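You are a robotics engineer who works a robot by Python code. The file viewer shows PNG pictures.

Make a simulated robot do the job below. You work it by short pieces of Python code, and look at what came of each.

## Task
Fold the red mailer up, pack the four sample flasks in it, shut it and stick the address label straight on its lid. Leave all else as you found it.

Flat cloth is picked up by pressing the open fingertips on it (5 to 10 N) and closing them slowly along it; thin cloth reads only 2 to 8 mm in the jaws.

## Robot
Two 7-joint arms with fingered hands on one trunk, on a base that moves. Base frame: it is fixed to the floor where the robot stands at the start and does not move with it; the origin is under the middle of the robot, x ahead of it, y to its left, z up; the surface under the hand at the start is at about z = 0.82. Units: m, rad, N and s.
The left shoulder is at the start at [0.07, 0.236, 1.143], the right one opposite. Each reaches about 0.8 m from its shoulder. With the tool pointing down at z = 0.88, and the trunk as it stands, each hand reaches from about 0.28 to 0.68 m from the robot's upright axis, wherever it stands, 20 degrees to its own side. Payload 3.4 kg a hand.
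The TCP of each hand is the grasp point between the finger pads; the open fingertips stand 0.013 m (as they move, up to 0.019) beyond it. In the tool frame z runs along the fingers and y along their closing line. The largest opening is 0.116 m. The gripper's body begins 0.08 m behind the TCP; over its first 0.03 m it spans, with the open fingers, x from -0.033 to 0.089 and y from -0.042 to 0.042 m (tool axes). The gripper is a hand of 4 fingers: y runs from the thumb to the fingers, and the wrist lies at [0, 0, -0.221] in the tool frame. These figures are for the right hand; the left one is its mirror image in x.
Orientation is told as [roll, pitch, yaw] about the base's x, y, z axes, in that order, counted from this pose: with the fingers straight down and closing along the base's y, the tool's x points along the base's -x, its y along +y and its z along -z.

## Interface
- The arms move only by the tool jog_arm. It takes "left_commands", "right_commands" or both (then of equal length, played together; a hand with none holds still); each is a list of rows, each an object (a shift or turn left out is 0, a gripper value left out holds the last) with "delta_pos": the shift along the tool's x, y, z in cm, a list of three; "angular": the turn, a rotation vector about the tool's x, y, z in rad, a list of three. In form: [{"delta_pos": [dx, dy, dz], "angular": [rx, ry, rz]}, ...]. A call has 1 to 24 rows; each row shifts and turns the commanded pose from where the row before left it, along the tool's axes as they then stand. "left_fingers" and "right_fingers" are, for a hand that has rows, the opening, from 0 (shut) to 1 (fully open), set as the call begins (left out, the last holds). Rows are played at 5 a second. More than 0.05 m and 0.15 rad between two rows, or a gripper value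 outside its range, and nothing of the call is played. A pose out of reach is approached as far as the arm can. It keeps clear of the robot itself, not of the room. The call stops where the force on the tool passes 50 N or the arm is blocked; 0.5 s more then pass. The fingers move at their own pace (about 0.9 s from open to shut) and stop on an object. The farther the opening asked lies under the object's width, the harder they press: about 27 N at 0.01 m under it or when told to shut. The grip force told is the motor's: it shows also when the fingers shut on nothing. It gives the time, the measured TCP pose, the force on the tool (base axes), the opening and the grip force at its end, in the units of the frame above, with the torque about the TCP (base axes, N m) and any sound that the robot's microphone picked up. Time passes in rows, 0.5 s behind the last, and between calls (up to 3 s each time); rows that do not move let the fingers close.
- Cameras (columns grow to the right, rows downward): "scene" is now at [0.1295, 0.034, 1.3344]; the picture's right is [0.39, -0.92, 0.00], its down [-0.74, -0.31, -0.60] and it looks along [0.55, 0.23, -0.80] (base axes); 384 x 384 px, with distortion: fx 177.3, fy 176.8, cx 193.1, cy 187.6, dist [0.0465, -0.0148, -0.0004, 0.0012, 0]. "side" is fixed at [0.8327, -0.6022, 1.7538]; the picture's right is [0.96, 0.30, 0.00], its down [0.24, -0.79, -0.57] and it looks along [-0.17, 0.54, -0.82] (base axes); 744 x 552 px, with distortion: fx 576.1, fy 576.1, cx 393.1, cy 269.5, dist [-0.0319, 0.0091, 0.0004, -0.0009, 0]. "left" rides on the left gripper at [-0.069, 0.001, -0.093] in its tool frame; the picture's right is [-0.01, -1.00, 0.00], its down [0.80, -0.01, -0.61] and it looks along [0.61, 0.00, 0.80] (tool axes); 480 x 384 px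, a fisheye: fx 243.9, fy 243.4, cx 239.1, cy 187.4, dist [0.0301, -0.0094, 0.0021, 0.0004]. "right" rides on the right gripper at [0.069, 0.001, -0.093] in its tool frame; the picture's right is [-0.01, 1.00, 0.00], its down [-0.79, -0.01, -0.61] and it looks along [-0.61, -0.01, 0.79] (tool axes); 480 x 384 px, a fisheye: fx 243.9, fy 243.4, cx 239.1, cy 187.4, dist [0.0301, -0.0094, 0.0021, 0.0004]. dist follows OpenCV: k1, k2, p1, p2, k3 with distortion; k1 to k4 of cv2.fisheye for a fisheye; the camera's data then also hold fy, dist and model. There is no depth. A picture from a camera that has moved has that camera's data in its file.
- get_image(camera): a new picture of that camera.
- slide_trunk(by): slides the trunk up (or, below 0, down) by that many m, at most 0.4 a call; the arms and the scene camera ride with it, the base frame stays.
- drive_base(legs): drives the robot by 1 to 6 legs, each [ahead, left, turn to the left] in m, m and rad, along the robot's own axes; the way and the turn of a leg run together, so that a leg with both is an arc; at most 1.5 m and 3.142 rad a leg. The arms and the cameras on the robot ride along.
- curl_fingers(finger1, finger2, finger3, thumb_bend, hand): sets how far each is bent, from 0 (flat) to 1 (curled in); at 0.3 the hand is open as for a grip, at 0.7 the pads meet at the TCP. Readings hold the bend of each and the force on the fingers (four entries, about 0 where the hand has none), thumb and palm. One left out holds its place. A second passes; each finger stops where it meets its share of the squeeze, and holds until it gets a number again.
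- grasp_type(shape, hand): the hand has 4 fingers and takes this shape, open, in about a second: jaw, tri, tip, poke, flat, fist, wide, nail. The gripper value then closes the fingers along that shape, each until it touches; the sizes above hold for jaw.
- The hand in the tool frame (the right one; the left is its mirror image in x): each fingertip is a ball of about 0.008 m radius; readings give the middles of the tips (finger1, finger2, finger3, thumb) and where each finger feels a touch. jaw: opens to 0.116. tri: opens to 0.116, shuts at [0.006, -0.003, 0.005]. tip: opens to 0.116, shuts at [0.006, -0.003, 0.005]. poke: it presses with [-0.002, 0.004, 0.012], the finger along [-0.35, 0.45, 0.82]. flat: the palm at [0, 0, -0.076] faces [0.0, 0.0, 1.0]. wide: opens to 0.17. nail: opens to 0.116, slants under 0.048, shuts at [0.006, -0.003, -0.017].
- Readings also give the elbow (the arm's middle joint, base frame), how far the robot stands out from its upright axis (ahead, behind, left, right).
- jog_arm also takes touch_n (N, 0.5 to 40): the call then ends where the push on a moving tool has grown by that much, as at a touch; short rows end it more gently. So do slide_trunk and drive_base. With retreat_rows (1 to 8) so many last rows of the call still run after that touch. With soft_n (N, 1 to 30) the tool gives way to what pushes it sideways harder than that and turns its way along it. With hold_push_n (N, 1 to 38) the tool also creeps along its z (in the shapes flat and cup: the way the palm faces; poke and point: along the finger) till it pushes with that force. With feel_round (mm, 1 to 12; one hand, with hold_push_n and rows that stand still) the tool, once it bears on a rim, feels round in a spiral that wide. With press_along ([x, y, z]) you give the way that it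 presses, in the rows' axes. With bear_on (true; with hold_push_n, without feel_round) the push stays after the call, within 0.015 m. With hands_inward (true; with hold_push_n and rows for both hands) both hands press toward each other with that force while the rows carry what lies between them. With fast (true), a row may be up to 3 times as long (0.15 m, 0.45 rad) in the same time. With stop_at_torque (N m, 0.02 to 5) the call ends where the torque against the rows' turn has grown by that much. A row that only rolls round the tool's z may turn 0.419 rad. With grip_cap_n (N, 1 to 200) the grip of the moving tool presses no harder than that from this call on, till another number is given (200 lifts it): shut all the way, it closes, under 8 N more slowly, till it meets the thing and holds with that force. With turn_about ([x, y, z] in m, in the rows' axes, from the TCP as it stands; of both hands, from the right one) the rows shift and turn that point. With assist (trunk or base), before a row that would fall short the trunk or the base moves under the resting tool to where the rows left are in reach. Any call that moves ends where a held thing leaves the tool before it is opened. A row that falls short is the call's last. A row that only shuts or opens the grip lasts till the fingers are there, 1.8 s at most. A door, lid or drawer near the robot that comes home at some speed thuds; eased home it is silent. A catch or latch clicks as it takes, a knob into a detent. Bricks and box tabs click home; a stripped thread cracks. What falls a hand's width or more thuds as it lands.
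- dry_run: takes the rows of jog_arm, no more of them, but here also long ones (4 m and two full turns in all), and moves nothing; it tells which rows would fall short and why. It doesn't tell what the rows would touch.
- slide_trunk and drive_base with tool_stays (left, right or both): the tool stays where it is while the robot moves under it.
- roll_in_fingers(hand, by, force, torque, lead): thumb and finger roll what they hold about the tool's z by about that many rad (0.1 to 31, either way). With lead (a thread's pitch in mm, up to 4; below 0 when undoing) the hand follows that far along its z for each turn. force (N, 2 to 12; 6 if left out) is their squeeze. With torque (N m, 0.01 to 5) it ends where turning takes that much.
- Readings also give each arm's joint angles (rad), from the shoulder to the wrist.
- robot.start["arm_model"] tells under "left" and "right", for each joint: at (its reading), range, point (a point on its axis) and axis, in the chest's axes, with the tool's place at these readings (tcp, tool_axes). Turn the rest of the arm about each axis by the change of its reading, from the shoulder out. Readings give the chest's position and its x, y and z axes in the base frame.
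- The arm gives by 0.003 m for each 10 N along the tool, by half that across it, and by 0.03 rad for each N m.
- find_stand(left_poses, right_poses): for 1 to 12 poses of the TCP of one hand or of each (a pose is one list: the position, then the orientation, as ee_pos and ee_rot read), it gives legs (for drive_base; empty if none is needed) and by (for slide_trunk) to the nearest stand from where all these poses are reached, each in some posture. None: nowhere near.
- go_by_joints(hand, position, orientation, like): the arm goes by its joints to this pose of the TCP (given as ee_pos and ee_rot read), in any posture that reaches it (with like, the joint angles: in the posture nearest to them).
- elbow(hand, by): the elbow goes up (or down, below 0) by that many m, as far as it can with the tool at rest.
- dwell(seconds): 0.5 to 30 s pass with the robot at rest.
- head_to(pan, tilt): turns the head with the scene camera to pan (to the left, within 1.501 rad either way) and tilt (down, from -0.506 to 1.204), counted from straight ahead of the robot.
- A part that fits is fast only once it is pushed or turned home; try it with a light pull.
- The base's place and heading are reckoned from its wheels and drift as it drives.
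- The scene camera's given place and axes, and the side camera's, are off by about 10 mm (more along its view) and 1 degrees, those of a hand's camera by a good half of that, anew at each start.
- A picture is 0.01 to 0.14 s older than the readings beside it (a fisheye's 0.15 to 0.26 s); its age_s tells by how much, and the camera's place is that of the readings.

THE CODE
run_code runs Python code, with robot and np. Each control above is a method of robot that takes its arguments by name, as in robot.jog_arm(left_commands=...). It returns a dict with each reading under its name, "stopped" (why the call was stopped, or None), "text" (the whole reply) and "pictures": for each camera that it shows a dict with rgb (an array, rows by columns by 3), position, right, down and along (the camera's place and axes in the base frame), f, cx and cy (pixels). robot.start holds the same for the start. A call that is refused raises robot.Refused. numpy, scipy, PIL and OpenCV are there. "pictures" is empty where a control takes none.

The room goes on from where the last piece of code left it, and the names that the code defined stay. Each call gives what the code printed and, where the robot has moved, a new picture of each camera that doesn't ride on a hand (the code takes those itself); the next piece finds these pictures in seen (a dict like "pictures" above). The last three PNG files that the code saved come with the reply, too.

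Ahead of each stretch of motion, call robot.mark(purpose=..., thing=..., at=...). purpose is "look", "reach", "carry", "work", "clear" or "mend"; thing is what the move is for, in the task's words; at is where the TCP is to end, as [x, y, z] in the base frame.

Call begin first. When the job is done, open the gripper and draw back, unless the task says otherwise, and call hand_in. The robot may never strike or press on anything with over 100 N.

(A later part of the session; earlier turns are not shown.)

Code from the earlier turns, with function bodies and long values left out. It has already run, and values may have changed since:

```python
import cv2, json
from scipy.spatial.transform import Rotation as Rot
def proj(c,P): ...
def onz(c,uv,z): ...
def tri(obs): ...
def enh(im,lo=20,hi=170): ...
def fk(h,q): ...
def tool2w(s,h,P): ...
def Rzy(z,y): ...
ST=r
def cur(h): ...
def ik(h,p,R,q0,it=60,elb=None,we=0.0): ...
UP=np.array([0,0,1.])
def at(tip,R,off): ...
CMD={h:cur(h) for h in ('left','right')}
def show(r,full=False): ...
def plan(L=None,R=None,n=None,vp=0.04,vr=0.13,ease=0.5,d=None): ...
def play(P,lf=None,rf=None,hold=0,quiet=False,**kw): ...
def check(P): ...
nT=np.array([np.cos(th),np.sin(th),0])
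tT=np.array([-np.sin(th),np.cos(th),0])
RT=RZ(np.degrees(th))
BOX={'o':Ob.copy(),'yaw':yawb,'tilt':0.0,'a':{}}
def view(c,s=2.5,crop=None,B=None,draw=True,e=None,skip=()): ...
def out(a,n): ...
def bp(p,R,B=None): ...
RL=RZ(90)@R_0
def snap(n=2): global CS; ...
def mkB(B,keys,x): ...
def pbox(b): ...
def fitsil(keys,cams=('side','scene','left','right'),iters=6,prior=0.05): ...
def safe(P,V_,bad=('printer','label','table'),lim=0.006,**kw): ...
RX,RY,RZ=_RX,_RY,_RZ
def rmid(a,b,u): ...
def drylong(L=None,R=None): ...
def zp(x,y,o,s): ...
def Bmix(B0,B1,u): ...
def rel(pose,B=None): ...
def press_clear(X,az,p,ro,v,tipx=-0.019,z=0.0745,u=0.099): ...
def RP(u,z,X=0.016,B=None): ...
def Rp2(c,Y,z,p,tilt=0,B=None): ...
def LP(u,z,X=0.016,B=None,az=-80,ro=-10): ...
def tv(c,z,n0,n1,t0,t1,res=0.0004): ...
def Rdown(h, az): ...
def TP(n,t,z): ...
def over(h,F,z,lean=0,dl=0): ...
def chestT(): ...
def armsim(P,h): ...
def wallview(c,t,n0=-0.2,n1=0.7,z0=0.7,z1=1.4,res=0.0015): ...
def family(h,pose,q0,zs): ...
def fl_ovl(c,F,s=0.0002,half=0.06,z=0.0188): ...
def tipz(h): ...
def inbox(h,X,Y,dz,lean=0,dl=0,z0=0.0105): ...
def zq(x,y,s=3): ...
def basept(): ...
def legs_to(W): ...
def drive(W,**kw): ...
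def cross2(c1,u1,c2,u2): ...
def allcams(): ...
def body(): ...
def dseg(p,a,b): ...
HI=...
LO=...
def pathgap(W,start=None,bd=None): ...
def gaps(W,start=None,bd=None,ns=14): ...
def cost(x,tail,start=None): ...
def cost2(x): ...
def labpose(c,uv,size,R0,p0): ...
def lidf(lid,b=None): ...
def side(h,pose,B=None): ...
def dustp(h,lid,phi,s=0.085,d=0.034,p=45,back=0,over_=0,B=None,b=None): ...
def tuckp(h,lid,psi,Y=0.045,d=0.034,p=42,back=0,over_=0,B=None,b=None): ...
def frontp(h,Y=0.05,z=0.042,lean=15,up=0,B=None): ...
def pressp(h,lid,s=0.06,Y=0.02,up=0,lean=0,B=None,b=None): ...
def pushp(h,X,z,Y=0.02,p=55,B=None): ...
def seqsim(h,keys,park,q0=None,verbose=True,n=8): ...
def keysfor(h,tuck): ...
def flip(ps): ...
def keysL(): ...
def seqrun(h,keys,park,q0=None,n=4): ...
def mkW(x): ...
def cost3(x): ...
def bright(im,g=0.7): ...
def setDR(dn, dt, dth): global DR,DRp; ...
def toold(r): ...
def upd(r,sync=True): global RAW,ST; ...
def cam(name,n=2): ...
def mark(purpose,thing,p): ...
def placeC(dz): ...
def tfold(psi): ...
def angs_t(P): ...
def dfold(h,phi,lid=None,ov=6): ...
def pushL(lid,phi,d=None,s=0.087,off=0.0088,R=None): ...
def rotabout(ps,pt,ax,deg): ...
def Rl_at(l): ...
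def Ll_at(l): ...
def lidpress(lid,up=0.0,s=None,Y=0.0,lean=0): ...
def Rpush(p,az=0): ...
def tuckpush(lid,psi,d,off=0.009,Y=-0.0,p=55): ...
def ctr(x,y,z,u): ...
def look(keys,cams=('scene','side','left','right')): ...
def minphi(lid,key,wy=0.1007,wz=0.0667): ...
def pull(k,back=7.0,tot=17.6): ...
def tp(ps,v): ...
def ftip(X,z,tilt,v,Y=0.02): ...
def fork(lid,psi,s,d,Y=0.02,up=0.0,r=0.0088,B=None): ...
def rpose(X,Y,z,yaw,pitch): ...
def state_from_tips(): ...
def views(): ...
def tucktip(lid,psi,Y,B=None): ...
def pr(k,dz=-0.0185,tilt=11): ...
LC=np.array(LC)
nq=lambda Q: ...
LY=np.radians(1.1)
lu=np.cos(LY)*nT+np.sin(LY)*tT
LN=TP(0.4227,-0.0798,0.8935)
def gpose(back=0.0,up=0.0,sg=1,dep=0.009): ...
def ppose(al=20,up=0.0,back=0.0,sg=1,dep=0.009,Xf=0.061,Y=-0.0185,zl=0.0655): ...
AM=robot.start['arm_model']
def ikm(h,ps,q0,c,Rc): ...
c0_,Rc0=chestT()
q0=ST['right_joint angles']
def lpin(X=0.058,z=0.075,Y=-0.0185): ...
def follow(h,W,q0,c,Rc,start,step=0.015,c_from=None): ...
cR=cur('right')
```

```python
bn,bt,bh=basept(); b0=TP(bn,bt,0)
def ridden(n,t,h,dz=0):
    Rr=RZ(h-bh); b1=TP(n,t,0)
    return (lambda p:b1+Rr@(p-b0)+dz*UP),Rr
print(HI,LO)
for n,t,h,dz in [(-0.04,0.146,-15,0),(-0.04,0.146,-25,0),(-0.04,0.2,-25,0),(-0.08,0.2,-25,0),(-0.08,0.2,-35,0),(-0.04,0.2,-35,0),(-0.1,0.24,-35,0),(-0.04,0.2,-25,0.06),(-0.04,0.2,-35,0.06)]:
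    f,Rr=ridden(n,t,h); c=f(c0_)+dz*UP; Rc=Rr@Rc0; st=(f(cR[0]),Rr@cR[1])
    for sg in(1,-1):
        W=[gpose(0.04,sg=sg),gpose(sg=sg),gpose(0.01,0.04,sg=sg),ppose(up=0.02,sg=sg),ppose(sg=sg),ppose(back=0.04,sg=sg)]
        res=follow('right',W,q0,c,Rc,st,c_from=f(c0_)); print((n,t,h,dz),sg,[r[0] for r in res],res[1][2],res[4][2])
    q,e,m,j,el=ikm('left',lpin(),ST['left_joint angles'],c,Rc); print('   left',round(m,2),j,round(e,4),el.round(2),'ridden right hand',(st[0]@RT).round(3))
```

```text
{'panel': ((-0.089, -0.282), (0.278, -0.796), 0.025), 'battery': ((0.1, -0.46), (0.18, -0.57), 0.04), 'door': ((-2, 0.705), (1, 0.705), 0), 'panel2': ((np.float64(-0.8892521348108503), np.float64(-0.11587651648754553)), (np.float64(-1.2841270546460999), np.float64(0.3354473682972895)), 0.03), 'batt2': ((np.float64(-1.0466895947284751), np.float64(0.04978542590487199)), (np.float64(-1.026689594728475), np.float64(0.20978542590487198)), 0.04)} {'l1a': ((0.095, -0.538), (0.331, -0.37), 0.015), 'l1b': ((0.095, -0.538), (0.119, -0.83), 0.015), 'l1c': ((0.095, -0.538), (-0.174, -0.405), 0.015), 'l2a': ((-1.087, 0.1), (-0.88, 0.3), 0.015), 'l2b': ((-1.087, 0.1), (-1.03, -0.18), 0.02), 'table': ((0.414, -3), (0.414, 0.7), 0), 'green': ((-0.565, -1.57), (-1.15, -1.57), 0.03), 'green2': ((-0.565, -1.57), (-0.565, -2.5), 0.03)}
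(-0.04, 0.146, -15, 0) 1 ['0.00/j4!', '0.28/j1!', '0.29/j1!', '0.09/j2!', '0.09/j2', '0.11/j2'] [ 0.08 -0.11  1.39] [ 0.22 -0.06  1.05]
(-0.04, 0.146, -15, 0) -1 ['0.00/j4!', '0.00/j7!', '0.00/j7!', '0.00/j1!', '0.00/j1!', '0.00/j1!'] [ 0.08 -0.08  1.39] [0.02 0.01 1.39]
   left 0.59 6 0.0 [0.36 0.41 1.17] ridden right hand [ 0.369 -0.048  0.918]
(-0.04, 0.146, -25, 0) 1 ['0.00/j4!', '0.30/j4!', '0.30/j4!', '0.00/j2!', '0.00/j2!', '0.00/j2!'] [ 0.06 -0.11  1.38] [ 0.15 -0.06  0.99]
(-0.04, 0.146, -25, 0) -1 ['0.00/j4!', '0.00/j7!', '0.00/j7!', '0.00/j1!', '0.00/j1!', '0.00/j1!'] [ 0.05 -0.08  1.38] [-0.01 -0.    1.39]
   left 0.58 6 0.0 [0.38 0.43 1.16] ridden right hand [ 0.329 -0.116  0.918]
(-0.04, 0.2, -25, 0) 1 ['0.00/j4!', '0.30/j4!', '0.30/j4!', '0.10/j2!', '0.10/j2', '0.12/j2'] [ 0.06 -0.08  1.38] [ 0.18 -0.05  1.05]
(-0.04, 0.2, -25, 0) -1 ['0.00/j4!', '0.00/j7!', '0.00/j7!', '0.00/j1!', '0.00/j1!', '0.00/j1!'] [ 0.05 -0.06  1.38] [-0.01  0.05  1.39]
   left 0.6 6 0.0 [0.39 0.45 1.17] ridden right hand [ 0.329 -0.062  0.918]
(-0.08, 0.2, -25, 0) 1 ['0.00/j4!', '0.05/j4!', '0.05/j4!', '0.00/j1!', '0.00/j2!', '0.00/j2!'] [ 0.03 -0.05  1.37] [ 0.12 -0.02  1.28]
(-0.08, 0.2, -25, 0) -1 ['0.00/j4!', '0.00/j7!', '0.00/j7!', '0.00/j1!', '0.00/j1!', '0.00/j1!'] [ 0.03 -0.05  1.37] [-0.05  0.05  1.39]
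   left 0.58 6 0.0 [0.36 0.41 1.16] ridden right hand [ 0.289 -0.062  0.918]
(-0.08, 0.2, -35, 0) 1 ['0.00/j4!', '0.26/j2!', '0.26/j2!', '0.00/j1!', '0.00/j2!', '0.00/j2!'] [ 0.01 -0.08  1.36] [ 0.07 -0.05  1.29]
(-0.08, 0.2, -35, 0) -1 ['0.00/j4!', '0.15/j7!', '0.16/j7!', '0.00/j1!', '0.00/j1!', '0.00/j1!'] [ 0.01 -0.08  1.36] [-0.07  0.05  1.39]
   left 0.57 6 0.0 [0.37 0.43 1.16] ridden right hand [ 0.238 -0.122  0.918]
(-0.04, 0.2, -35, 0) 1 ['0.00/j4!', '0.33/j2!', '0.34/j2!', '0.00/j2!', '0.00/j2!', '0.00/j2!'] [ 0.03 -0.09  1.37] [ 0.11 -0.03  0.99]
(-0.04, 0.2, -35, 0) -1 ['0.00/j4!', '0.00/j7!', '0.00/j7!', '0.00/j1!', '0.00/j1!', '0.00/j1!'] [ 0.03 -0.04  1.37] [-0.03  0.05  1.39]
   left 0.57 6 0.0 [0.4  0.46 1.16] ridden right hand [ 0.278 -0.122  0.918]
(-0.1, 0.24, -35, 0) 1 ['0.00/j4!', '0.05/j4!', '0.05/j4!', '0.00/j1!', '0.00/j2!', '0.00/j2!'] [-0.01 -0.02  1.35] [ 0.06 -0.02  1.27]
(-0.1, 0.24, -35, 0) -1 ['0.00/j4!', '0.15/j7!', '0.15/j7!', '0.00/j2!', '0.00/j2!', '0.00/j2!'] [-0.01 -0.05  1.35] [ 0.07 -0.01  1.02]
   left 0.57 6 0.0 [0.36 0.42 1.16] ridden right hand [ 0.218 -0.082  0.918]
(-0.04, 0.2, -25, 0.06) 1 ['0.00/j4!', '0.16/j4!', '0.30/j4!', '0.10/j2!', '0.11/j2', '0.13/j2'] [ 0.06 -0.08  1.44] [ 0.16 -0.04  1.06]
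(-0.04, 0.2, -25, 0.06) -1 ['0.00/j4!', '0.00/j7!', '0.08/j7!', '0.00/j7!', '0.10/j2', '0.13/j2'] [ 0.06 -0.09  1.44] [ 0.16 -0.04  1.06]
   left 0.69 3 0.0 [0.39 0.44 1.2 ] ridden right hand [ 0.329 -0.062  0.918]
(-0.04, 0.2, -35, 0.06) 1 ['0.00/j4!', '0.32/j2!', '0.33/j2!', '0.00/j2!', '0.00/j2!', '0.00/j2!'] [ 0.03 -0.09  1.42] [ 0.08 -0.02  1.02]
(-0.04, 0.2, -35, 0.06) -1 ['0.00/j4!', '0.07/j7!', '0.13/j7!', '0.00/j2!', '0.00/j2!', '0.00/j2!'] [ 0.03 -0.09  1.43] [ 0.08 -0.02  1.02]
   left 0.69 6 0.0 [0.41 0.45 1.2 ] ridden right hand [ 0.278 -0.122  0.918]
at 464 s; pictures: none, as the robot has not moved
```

```python
print('TP z:',TP(0,0,0),'label pose',gpose()[0]@RT,'place pose',ppose()[0]@RT, 't',ST['t'])
LN=0.4227*nT-0.0798*tT+0.8935*UP
print('label pose now',gpose()[0]@RT)
for n,t,h,dz in [(bn,bt,bh,0),(bn,bt,bh,0.08),(-0.02,0.146,bh,0),(-0.02,0.146,bh,0.06),(-0.02,0.146,-12,0),(-0.04,0.17,-20,0),(-0.04,0.2,-25,0),(-0.08,0.2,-25,0)]:
    f,Rr=ridden(n,t,h); c=f(c0_)+dz*UP; Rc=Rr@Rc0; st=(f(cR[0]),Rr@cR[1])
    for sg in(1,-1):
        W=[gpose(0.04,sg=sg),gpose(sg=sg),gpose(0.01,0.04,sg=sg),ppose(up=0.02,sg=sg),ppose(sg=sg),ppose(back=0.04,sg=sg)]
        res=follow('right',W,q0,c,Rc,st,c_from=f(c0_)); print(np.round((n,t,h,dz),2),sg,[r[0] for r in res],res[1][2],res[4][2])
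    q,e,m,j,el=ikm('left',lpin(),ST['left_joint angles'],c,Rc); print('   left',round(m,2),j,round(e,4),el.round(2),'ridden right hand',(st[0]@RT).round(3))
```

```text
TP z: [0.     0.     0.8213] label pose [ 0.42669926 -0.07972321  1.7148    ] place pose [0.4806588  0.22066372 0.92526424] t 463.8
label pose now [ 0.42669926 -0.07972321  0.8935    ]
[0.04 0.15 1.2  0.  ] 1 ['0.07/j4', '0.08/j4', '0.00/j4!', '0.00/j4!', '0.31/j2', '0.29/j2'] [ 0.17 -0.35  1.05] [ 0.21 -0.04  0.89]
[0.04 0.15 1.2  0.  ] -1 ['0.00/j4!', '0.08/j4', '0.00/j4!', '0.00/j4!', '0.32/j2', '0.28/j6'] [ 0.18 -0.34  1.05] [ 0.22 -0.04  0.89]
   left 0.61 6 0.0 [0.38 0.43 1.17] ridden right hand [0.486 0.074 0.918]
[0.04 0.15 1.2  0.08] 1 ['0.39/j4', '0.40/j4', '0.25/j4', '0.23/j4', '0.38/j2', '0.37/j2'] [ 0.17 -0.32  1.08] [ 0.2  -0.06  0.96]
[0.04 0.15 1.2  0.08] -1 ['0.26/j4', '0.40/j4', '0.25/j4', '0.23/j4', '0.39/j2', '0.37/j6'] [ 0.19 -0.32  1.09] [ 0.22 -0.06  0.97]
   left 0.64 2 0.0 [0.38 0.42 1.21] ridden right hand [0.486 0.074 0.918]
[-0.02  0.15  1.2   0.  ] 1 ['0.14/j4', '0.16/j4', '0.06/j4', '0.06/j4', '0.35/j6', '0.28/j6'] [ 0.13 -0.34  1.04] [ 0.22 -0.05  0.92]
[-0.02  0.15  1.2   0.  ] -1 ['0.04/j4', '0.16/j4', '0.06/j4', '0.06/j4', '0.31/j6', '0.23/j6'] [ 0.15 -0.34  1.05] [ 0.24 -0.06  0.94]
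   left 0.45 2 0.0 [0.32 0.37 1.15] ridden right hand [0.426 0.074 0.918]
[-0.02  0.15  1.2   0.06] 1 ['0.34/j4', '0.38/j4', '0.26/j4', '0.25/j4', '0.39/j2', '0.38/j2'] [ 0.13 -0.32  1.07] [ 0.2  -0.06  0.97]
[-0.02  0.15  1.2   0.06] -1 ['0.24/j4', '0.38/j4', '0.26/j4', '0.25/j4', '0.41/j2', '0.34/j6'] [ 0.15 -0.32  1.08] [ 0.22 -0.06  0.98]
   left 0.41 2 0.0 [0.32 0.36 1.18] ridden right hand [0.426 0.074 0.918]
[ -0.02   0.15 -12.     0.  ] 1 ['0.15/j4', '0.28/j4', '0.20/j4', '0.16/j2', '0.17/j2', '0.18/j2'] [ 0.07 -0.33  1.01] [ 0.19 -0.05  0.95]
[ -0.02   0.15 -12.     0.  ] -1 ['0.13/j4', '0.28/j4', '0.20/j4', '0.18/j2', '0.18/j2', '0.19/j2'] [ 0.1  -0.33  1.03] [ 0.21 -0.06  0.97]
   left 0.6 6 0.0 [0.36 0.42 1.17] ridden right hand [ 0.398 -0.026  0.918]
[ -0.04   0.17 -20.     0.  ] 1 ['0.16/j4', '0.42/j4', '0.36/j4', '0.10/j2', '0.11/j2', '0.12/j2'] [ 0.02 -0.3   1.  ] [ 0.16 -0.04  0.97]
[ -0.04   0.17 -20.     0.  ] -1 ['0.15/j4', '0.42/j4', '0.36/j4', '0.11/j2', '0.11/j2', '0.13/j2'] [ 0.06 -0.31  1.04] [ 0.18 -0.05  0.99]
   left 0.6 6 0.0 [0.37 0.43 1.17] ridden right hand [ 0.35  -0.059  0.918]
[ -0.04   0.2  -25.     0.  ] 1 ['0.16/j4', '0.50/j4', '0.44/j4', '0.12/j2', '0.12/j2', '0.14/j2'] [-0.01 -0.27  1.  ] [ 0.14 -0.04  0.97]
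[ -0.04   0.2  -25.     0.  ] -1 ['0.16/j4', '0.50/j4', '0.44/j4', '0.13/j2', '0.13/j2', '0.14/j2'] [ 0.03 -0.28  1.04] [ 0.16 -0.05  1.  ]
   left 0.6 6 0.0 [0.39 0.45 1.17] ridden right hand [ 0.329 -0.062  0.918]
[ -0.08   0.2  -25.     0.  ] 1 ['0.16/j4', '0.63/j4', '0.58/j4', '0.06/j2', '0.06/j2', '0.08/j2'] [-0.03 -0.26  0.99] [ 0.12 -0.03  1.  ]
[ -0.08   0.2  -25.     0.  ] -1 ['0.16/j4', '0.60/j3', '0.58/j4', '0.06/j2', '0.06/j2', '0.08/j2'] [ 0.01 -0.27  1.04] [ 0.13 -0.03  1.02]
   left 0.58 6 0.0 [0.36 0.41 1.16] ridden right hand [ 0.289 -0.062  0.918]
at 464 s; pictures: none, as the robot has not moved
```

```python
mark('clear','lid of the red mailer',cur('left')[0]+0.10*UP)
r=upd(robot.slide_trunk(by=0.10)); show(r); print(ST['chest position'])
BOX['a'].update(lid=93,tuck=88,f=86); snap(3); fitsil(['x','y','yaw','f'],cams=('scene','side','left','right')); views()
```

```text
t: 465.7
left_ee_pos: [0.4963, 0.2972, 1.0014]
left_ee_rot: [0.023, -0.002, 1.599]
left_wrist_force: [0.1, -0.7, 0.1]
left_finger_gap: 0.0994
left_grasp_force: 0.0
left_finger forces: [0.1, 0.1, 0.0, 0.0, 0.1, 0.0]
left_joint angles: [1.876, 0.525, -1.995, 1.712, -1.321, 1.29, 0.997]
left_elbow: [0.31, 0.5234, 1.307]
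right_ee_pos: [0.493, 0.1112, 1.0169]
right_ee_rot: [0.082, -1.446, 0.543]
right_wrist_force: [-0.9, -0.7, -0.9]
right_finger_gap: 0.0252
right_grasp_force: 0.0
right_finger forces: [0.0, 0.0, 0.0, 0.1, 0.0, 0.0]
right_joint angles: [1.689, 0.775, -2.553, 2.375, -0.754, -1.274, 0.648]
right_elbow: [0.3697, -0.2419, 1.2429]
[0.026318025411856134, 0.14980838845884026, 1.2422]
box n,t [0.5262 0.2355] dz 0.0005 yaw rel -5.6 tilt 0.0 roll 0.0 {'f': 89.3, 'efL': 90.0, 'efR': 90.0, 'b': 87.4, 'lid': 93.0, 'ebR': 90.0, 'tuck': 88.0, 'oR': 90.0, 'sR': 90.0, 'iR': 180.0, 'dL': 86.0, 'oL': 90.0, 'ebL': 90.0, 'sL': 90.0, 'iL': 180.0, 'dR': 86.0}
{'scene': 119, 'side': 93, 'left': 85, 'right': 36} rms 1.31
at 466 s; pictures: scene, side, b.png, a.png
```

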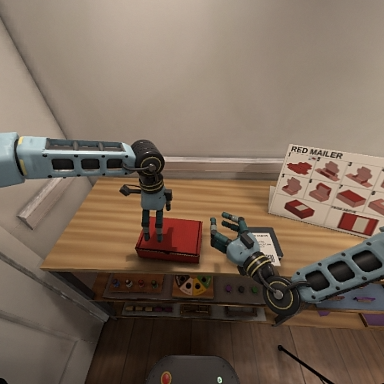

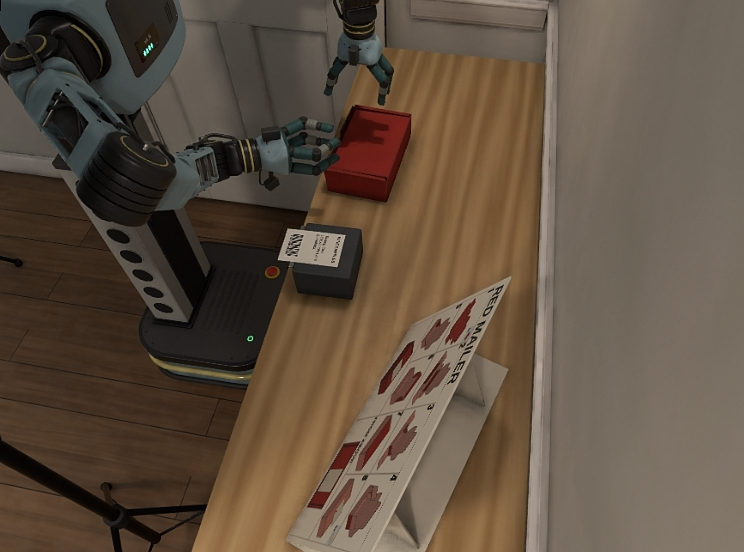

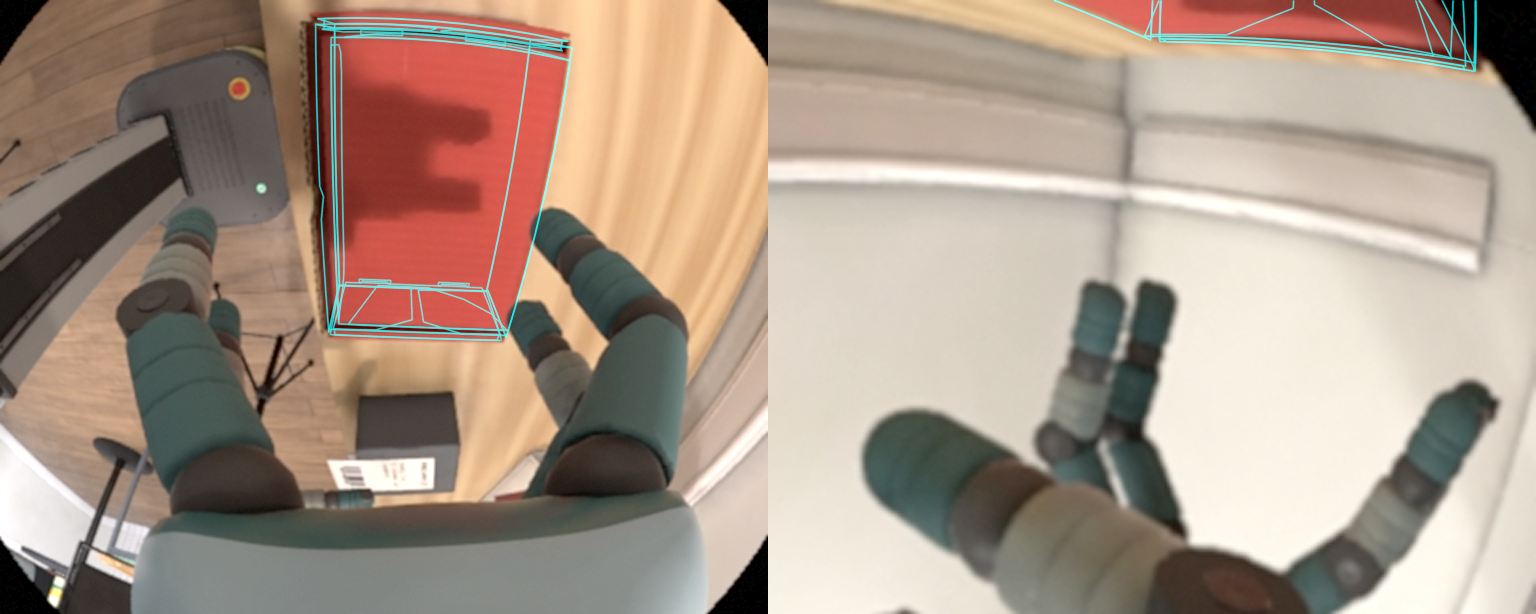

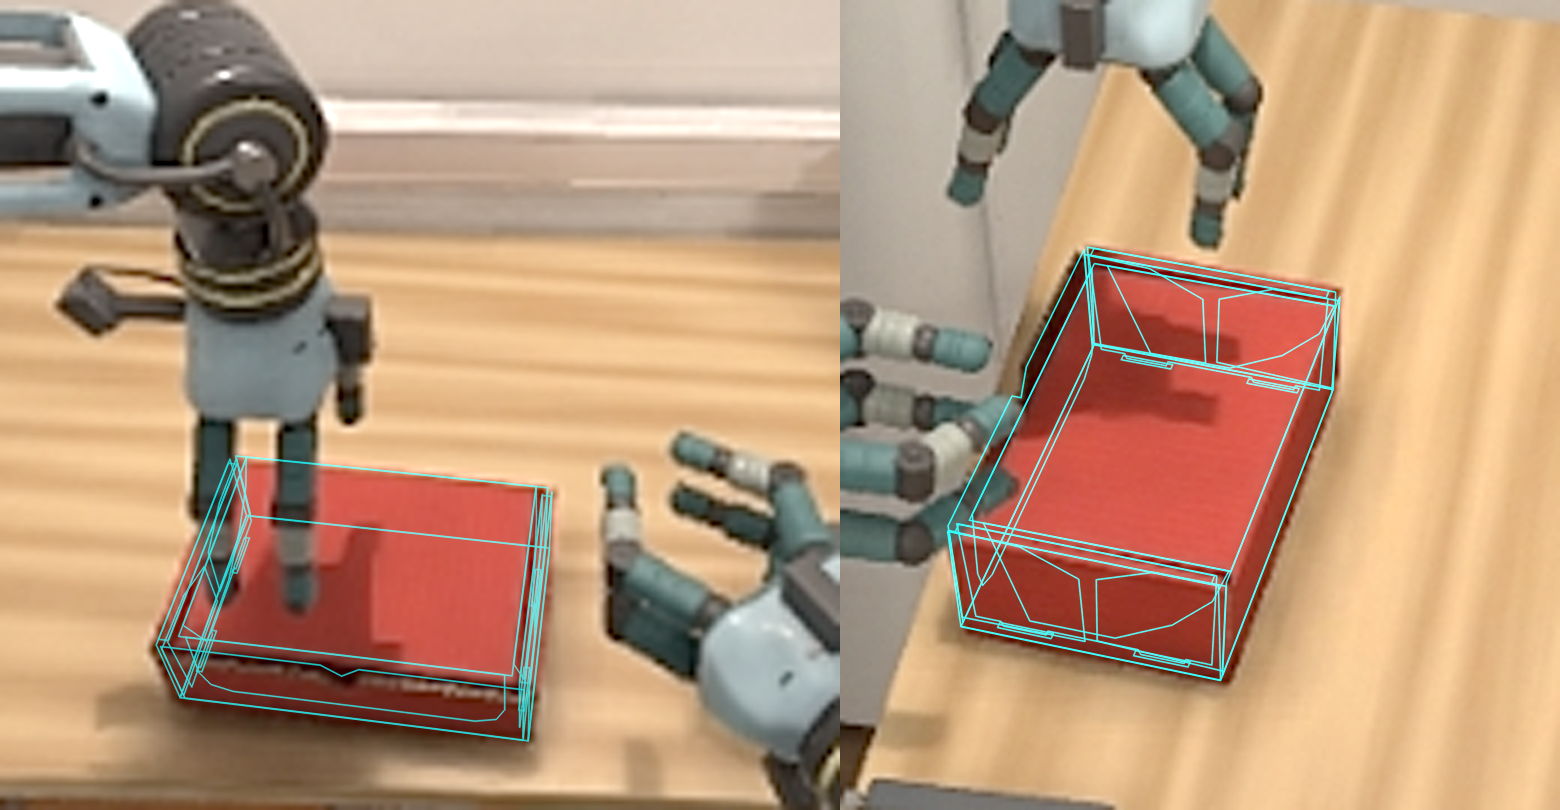

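```python
snap(5)
out(bright(view(CS['left'],4.5,(180,0,370,225),draw=False)),'a.png')
out(np.hstack([bright(view(CS['side'],8,(320,100,420,205),draw=False)),bright(view(CS['scene'],12,(130,205,210,275),draw=False))]),'b.png')
```

```text
at 466 s; pictures: a.png, b.png
```

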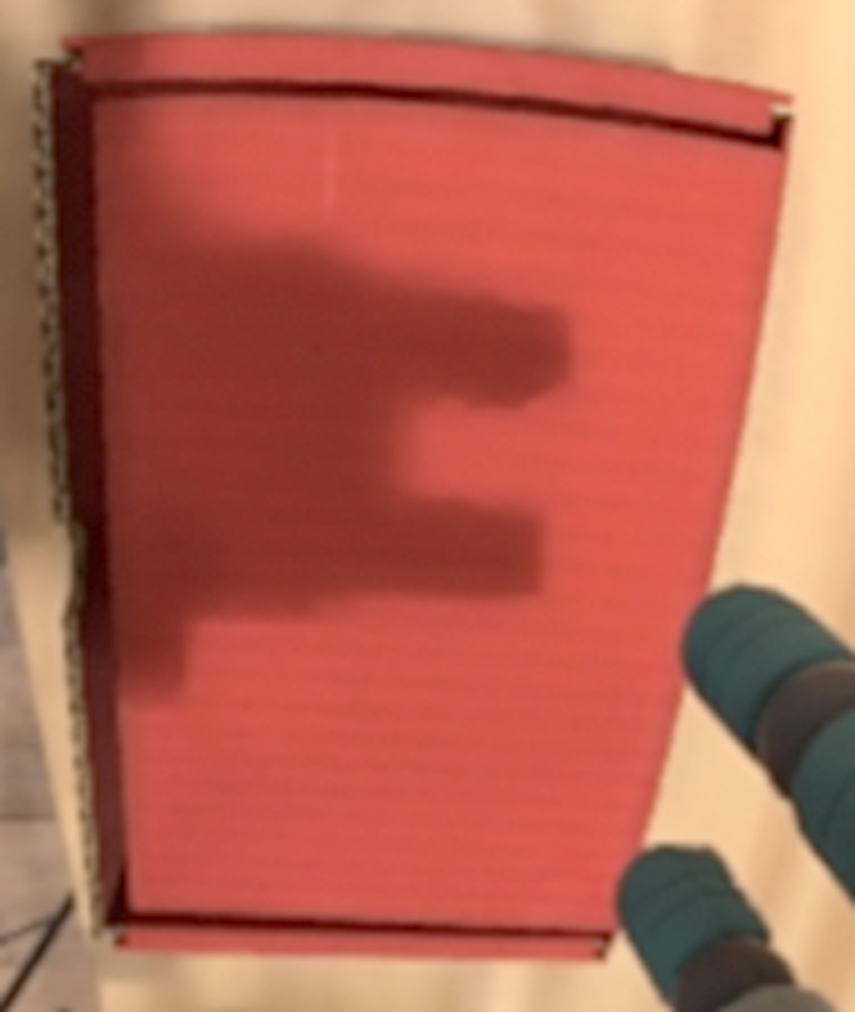

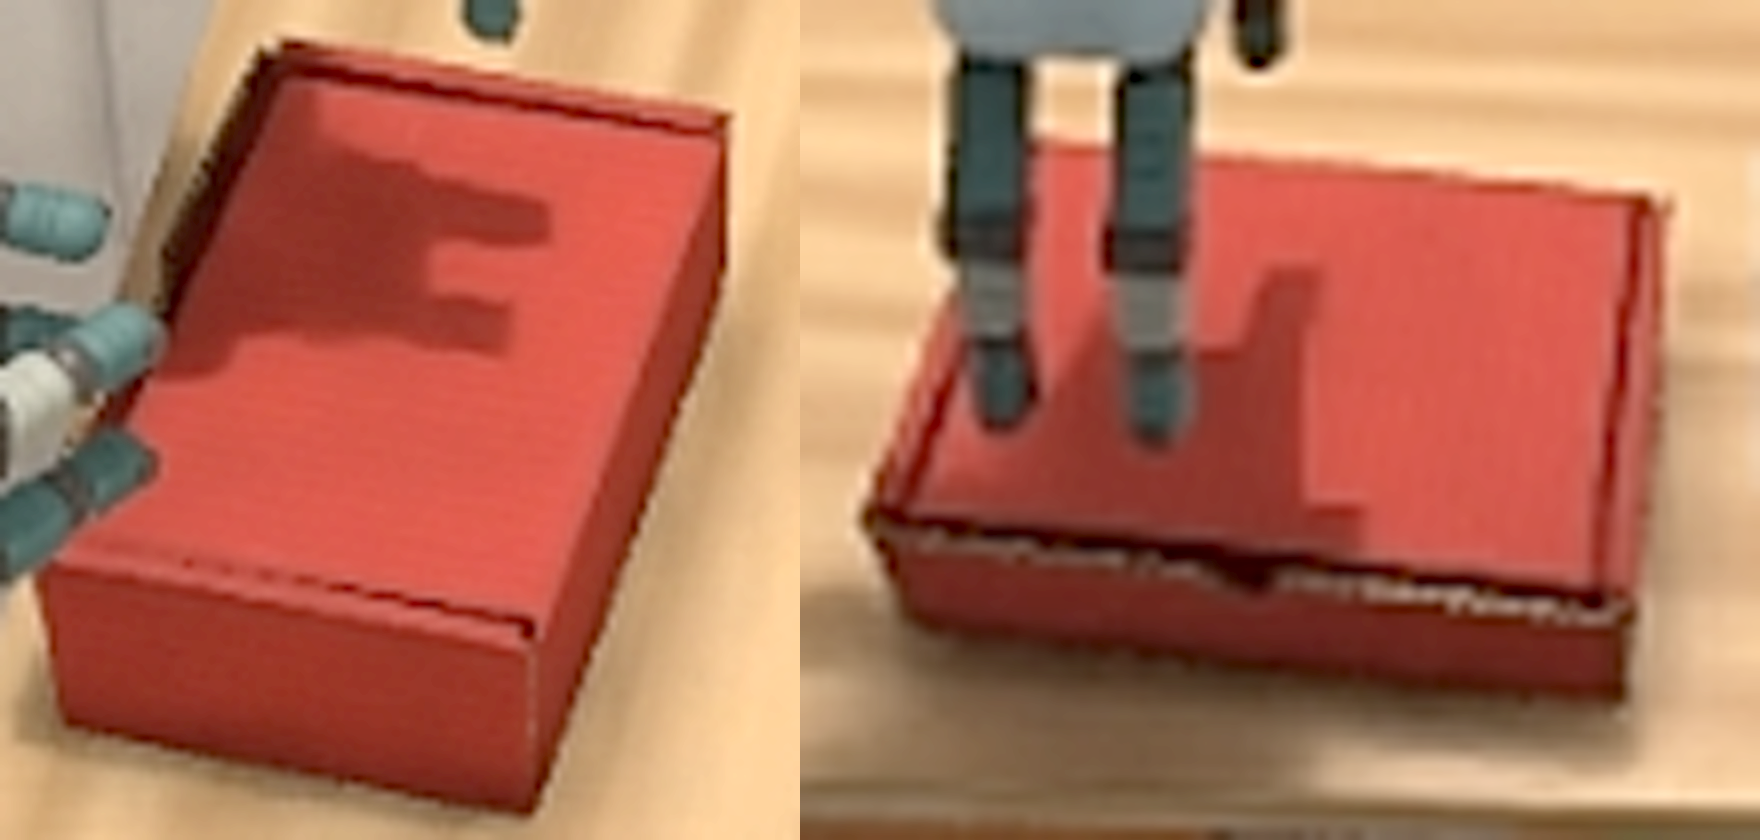

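```python
lf_=np.array([zp(x,y,(180,0),4.5) for x,y in [(94,98),(785,150),(612,930),(130,912)]])
sd_=np.array([zp(x,y,(320,100),8) for x,y in [(277,78),(720,140),(540,620),(55,545)]])
sc_=np.array([zp(x-800,y,(130,205),12) for x,y in [(912,508),(1632,205),(1590,585)]])
zz=[0.8845,0.8875,0.8875,0.8845]
def rectinfo(Q):
    Q=Q@RT; c=Q.mean(0); e1=Q[1]-Q[0]; e2=Q[2]-Q[3]; f1=Q[0]-Q[3]; f2=Q[1]-Q[2]
    print('centre',c.round(4),'sides',[round(float(np.linalg.norm(e[:2])),4) for e in(e1,e2,f1,f2)],'yaws',[round(float(np.degrees(np.arctan2(e[1],e[0]))),1) for e in(e1,e2)],[round(float(np.degrees(np.arctan2(-e[0],e[1]))),1) for e in(f1,f2)])
QL=np.array([onz(CS['left'],lf_[i:i+1],zz[i]) for i in range(4)]); rectinfo(QL)
QS=np.array([onz(CS['side'],sd_[i:i+1],zz[i]) for i in range(4)]); rectinfo(QS)
print((QL@RT).round(4)); print((QS@RT).round(4))
print(np.array([onz(CS['scene'],sc_[i:i+1],z)@RT for i,z in enumerate([0.8845,0.8875,0.8845])]).round(4))
for i in range(4): p,e=tri([(CS['left'],lf_[i]),(CS['side'],sd_[i])]); print((p@RT).round(4),e)
```

```text
centre [0.5279 0.236  0.886 ] sides [0.1308, 0.1297, 0.1963, 0.1962] yaws [-4.7, -4.7] [-5.1, -5.5]
centre [0.5298 0.2326 0.886 ] sides [0.1308, 0.132, 0.1957, 0.1952] yaws [-3.7, -3.4] [-5.1, -4.8]
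[[0.4718 0.339  0.8845]
 [0.6021 0.3283 0.8875]
 [0.5834 0.133  0.8875]
 [0.4542 0.1435 0.8845]]
[[0.473  0.3342 0.8845]
 [0.6036 0.3258 0.8875]
 [0.5872 0.1313 0.8875]
 [0.4555 0.1393 0.8845]]
[[0.4732 0.3378 0.8845]
 [0.5806 0.133  0.8875]
 [0.4552 0.1438 0.8845]]
[0.4714 0.3392 0.8804] [0.3, 0.3]
[0.6031 0.3283 0.8854] [0.1, 0.1]
[0.5855 0.132  0.8862] [1.6, 1.6]
[0.4541 0.1417 0.8821] [0.5, 0.5]
at 466 s; pictures: none, as the robot has not moved
```

```python
BOX.update(mkB(BOX,['x','y','yaw'],[-1.0,0.7,2.0])); BOX['a'].update(f=85.5,lid=94); pbox(BOX)
g1=gpose(0.035); cR=CMD['right']
mid=(0.405*nT-0.03*tT+0.955*UP,rmid(cR[1],g1[1],0.7))
PL=lpin(X=0.066,z=0.15)
P=plan(L=[PL],R=[mid,g1]); check(P)
print(safe(P,{'left':0.1,'right':0.25},show=0.03))
for o in armsim(P,'right')[::2]: print(o)
print(armsim(P,'left')[-1])
```

```text
box n,t [0.5252 0.2362] dz 0.0005 yaw rel -4.8 tilt 0.0 roll 0.0 {'f': 85.5, 'efL': 90.0, 'efR': 90.0, 'b': 87.4, 'lid': 94.0, 'ebR': 90.0, 'tuck': 88.0, 'oR': 90.0, 'sR': 90.0, 'iR': 180.0, 'dL': 86.0, 'oL': 90.0, 'ebL': 90.0, 'sL': 90.0, 'iL': 180.0, 'dR': 86.0}
14 rows: every row is in reach
{'hands': (0.1265, 0, 'lug', 'f+otip'), 'r label:f-cmid': (0.0191, 10), 'r label:f-ctip': (0.014, 10), 'r label:f-omid': (0.0184, 10), 'r label:f-otip': (0.013, 11), 'r label:f+ctip': (0.0246, 13), 'r label:f+otip': (0.024, 13)}
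True
(array([ 1.65,  0.8 , -2.56,  2.38, -0.8 , -1.3 ,  0.7 ]), np.float64(0.0), array([ 0.324, -0.271,  1.234]))
(array([ 1.54,  0.85, -2.56,  2.39, -0.93, -1.4 ,  0.87]), np.float64(0.0), array([ 0.312, -0.281,  1.212]))
(array([ 1.39,  0.89, -2.56,  2.37, -1.07, -1.52,  1.09]), np.float64(0.0), array([ 0.299, -0.288,  1.185]))
(array([ 1.23,  0.9 , -2.54,  2.31, -1.17, -1.66,  1.36]), np.float64(0.0), array([ 0.285, -0.291,  1.159]))
(array([ 1.1 ,  0.91, -2.51,  2.24, -1.21, -1.76,  1.65]), np.float64(0.0), array([ 0.272, -0.292,  1.138]))
(array([ 0.99,  0.91, -2.46,  2.15, -1.2 , -1.83,  1.94]), np.float64(0.0), array([ 0.261, -0.291,  1.122]))
(array([ 0.9 ,  0.9 , -2.42,  2.07, -1.17, -1.85,  2.19]), np.float64(0.0), array([ 0.252, -0.29 ,  1.11 ]))
(array([ 1.72,  0.21, -1.96,  1.17, -1.29,  1.3 ,  0.78]), np.float64(0.0), array([0.378, 0.419, 1.271]))
at 466 s; pictures: scene, side
```

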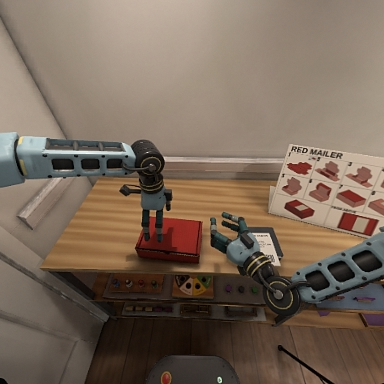

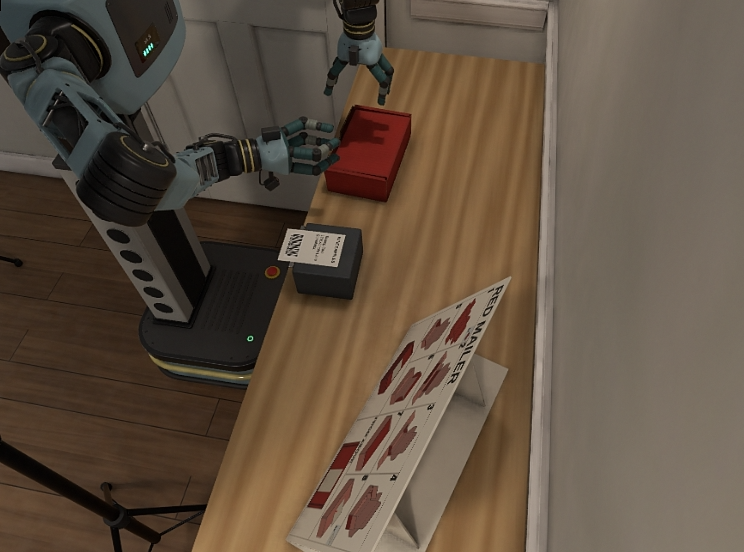

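```python
mid=(0.397*nT-0.03*tT+0.955*UP,rmid(cR[1],g1[1],0.7))
drylong(R=[mid,g1,gpose(),gpose(0.01,0.04),ppose(up=0.02),ppose(),ppose(back=0.04)])
P=plan(L=[PL],R=[mid,g1])
if check(P) and safe(P,{'left':0.1,'right':0.25},show=0.02):
    mark('reach','address label',gpose()[0])
    r=play(P,lf=0.08,rf=0.25,hold=1); snap(4)
    def labover(c,s,crop=None,Q=None):
        a=bright(view(c,s,crop,draw=False)).copy(); o=np.array(crop[:2]) if crop else np.zeros(2); Q=LC if Q is None else Q
        pts=np.concatenate([np.linspace(Q[i],Q[(i+1)%4],10) for i in range(4)]); uv=(proj(c,pts)-o+0.5)*s-0.5
        if np.all(np.isfinite(uv)): cv2.polylines(a,[(uv*16).astype(np.int32)],True,(0,255,255),1,cv2.LINE_AA,4)
        return a
    out(labover(CS['right'],3),'b.png')
    out(np.hstack([labover(CS['side'],6,(220,190,370,320)),labover(CS['scene'],7.8,(215,200,315,300))]),'a.png')
```

```text
every row is in reach
14 rows: every row is in reach
{'hands': (0.1269, 0, 'lug', 'f+otip'), 'r label:f-ctip': (0.0173, 11), 'r label:f-otip': (0.0148, 11)}
t: 469.8
left_ee_pos: [0.5821, 0.2605, 0.978]
left_ee_rot: [-0.004, -0.003, 1.589]
left_wrist_force: [0.0, 0.2, -0.2]
left_finger_gap: 0.0081
left_grasp_force: 0.0
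left_finger forces: [0.0, 0.0, 0.0, 0.1, 0.1, 0.0]
left_joint angles: [1.73, 0.225, -1.967, 1.196, -1.292, 1.299, 0.799]
left_elbow: [0.3495, 0.4471, 1.2765]
right_ee_pos: [0.4143, -0.0507, 0.8933]
right_ee_rot: [1.572, 0.0, -1.457]
right_wrist_force: [-0.1, 0.1, -0.1]
right_finger_gap: 0.0297
right_grasp_force: 0.2
right_finger forces: [0.0, 0.1, 0.1, 0.1, 0.1, 0.1]
right_joint angles: [0.583, 1.021, -2.061, 2.044, -1.3, -1.689, 2.208]
right_elbow: [0.2476, -0.2985, 1.0972]
left joints allow a turn about the tool's z of: [3.665, -2.269]
right joints allow a turn about the tool's z of: [0.698, -5.236]
left off plan mm [-0.5  1.4  1.2] deg 0.3
right off plan mm [-1.1  1.3 -0.2] deg 0.4
at 470 s; pictures: scene, side, b.png, a.png
```

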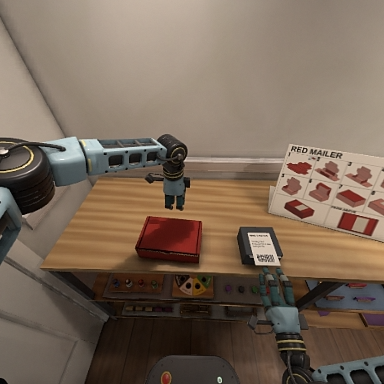

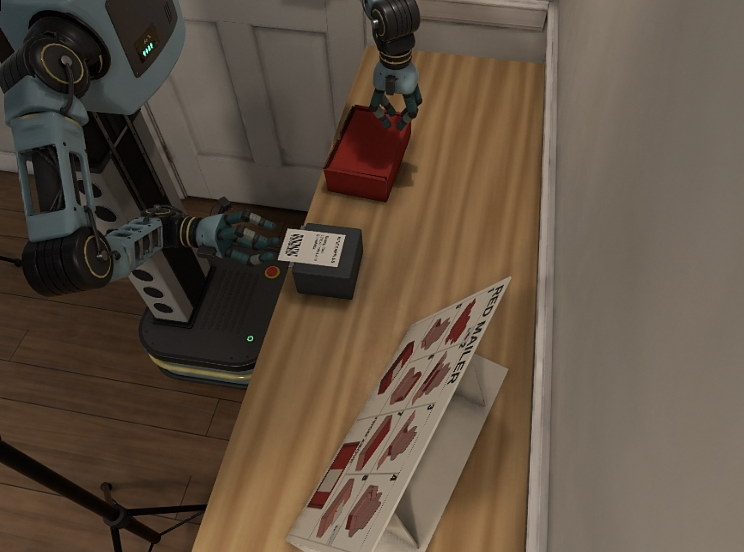

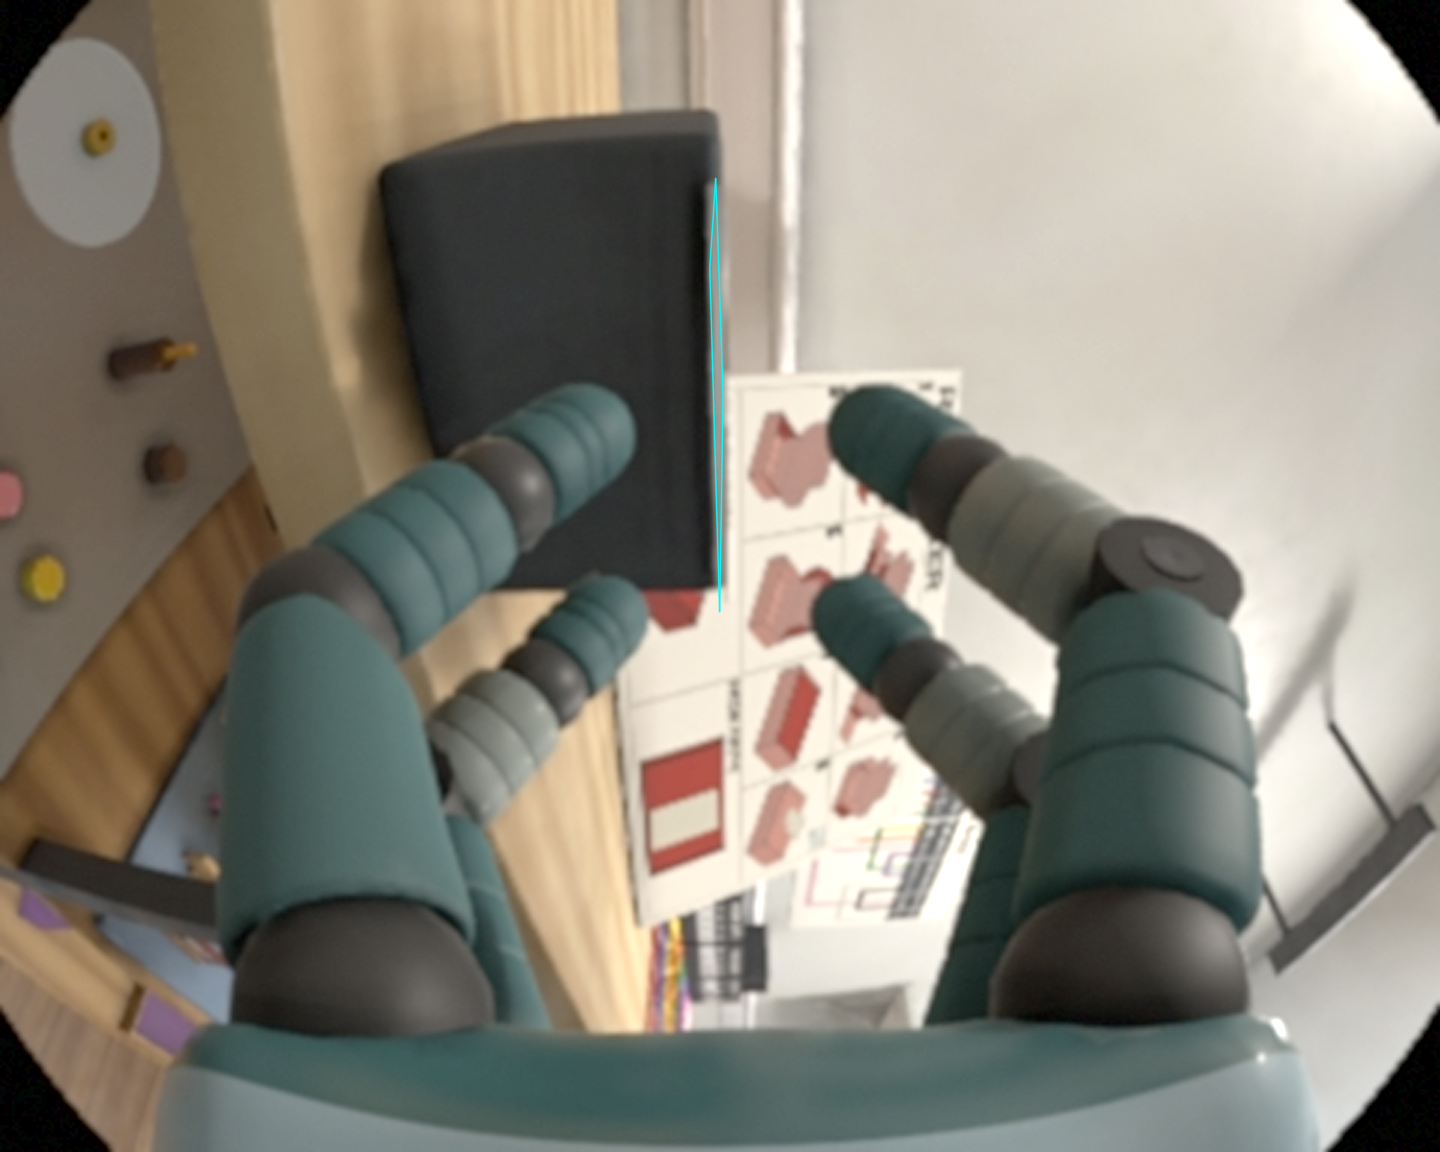

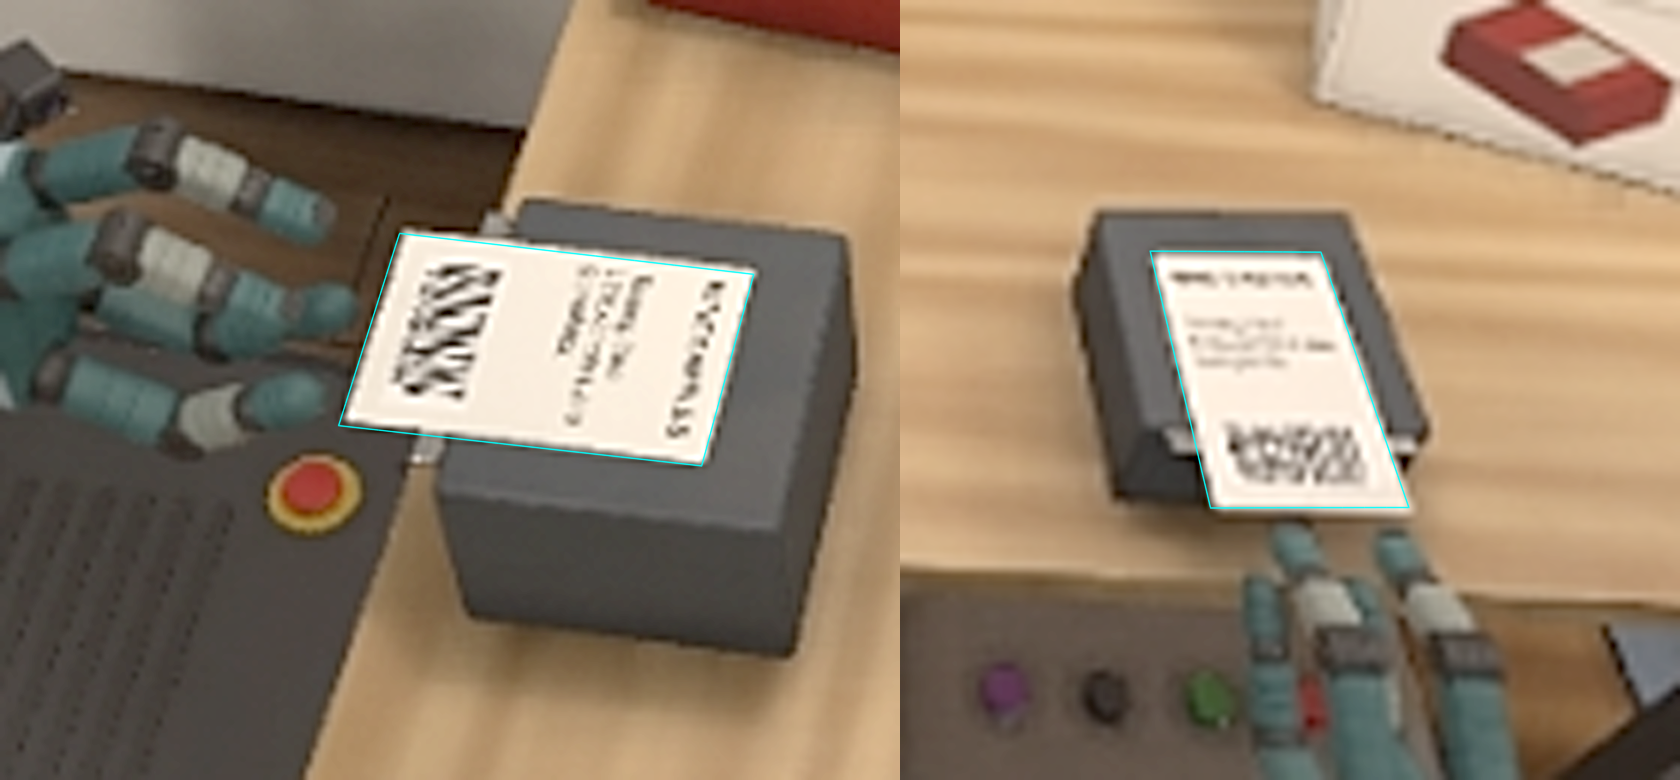

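```python
a=view(CS['right'],6,(190,20,290,215),draw=False); b=labover(CS['right'],6,(190,20,290,215))
out(np.hstack([enh(a,0.0,0.6) if False else np.clip((a/255.)**0.6*255,0,255).astype(np.uint8),b]),'b.png')
T=tool2w(ST,'right',np.array(ST['right_fingertips'])); print((T@RT).round(4)); print(proj(CS['right'],T).round(1), CS['right']['position']@RT)
```

```text
[[ 0.3951 -0.0598  0.9167]
 [ 0.3946 -0.0982  0.9159]
 [ 0.3952 -0.0979  0.8721]
 [ 0.3953 -0.0605  0.8713]]
[[292.5 143.9]
 [283.3 208.8]
 [201.8 209.2]
 [191.6 146.7]] [ 0.29783245 -0.01132876  0.89234853]
at 470 s; pictures: b.png
```

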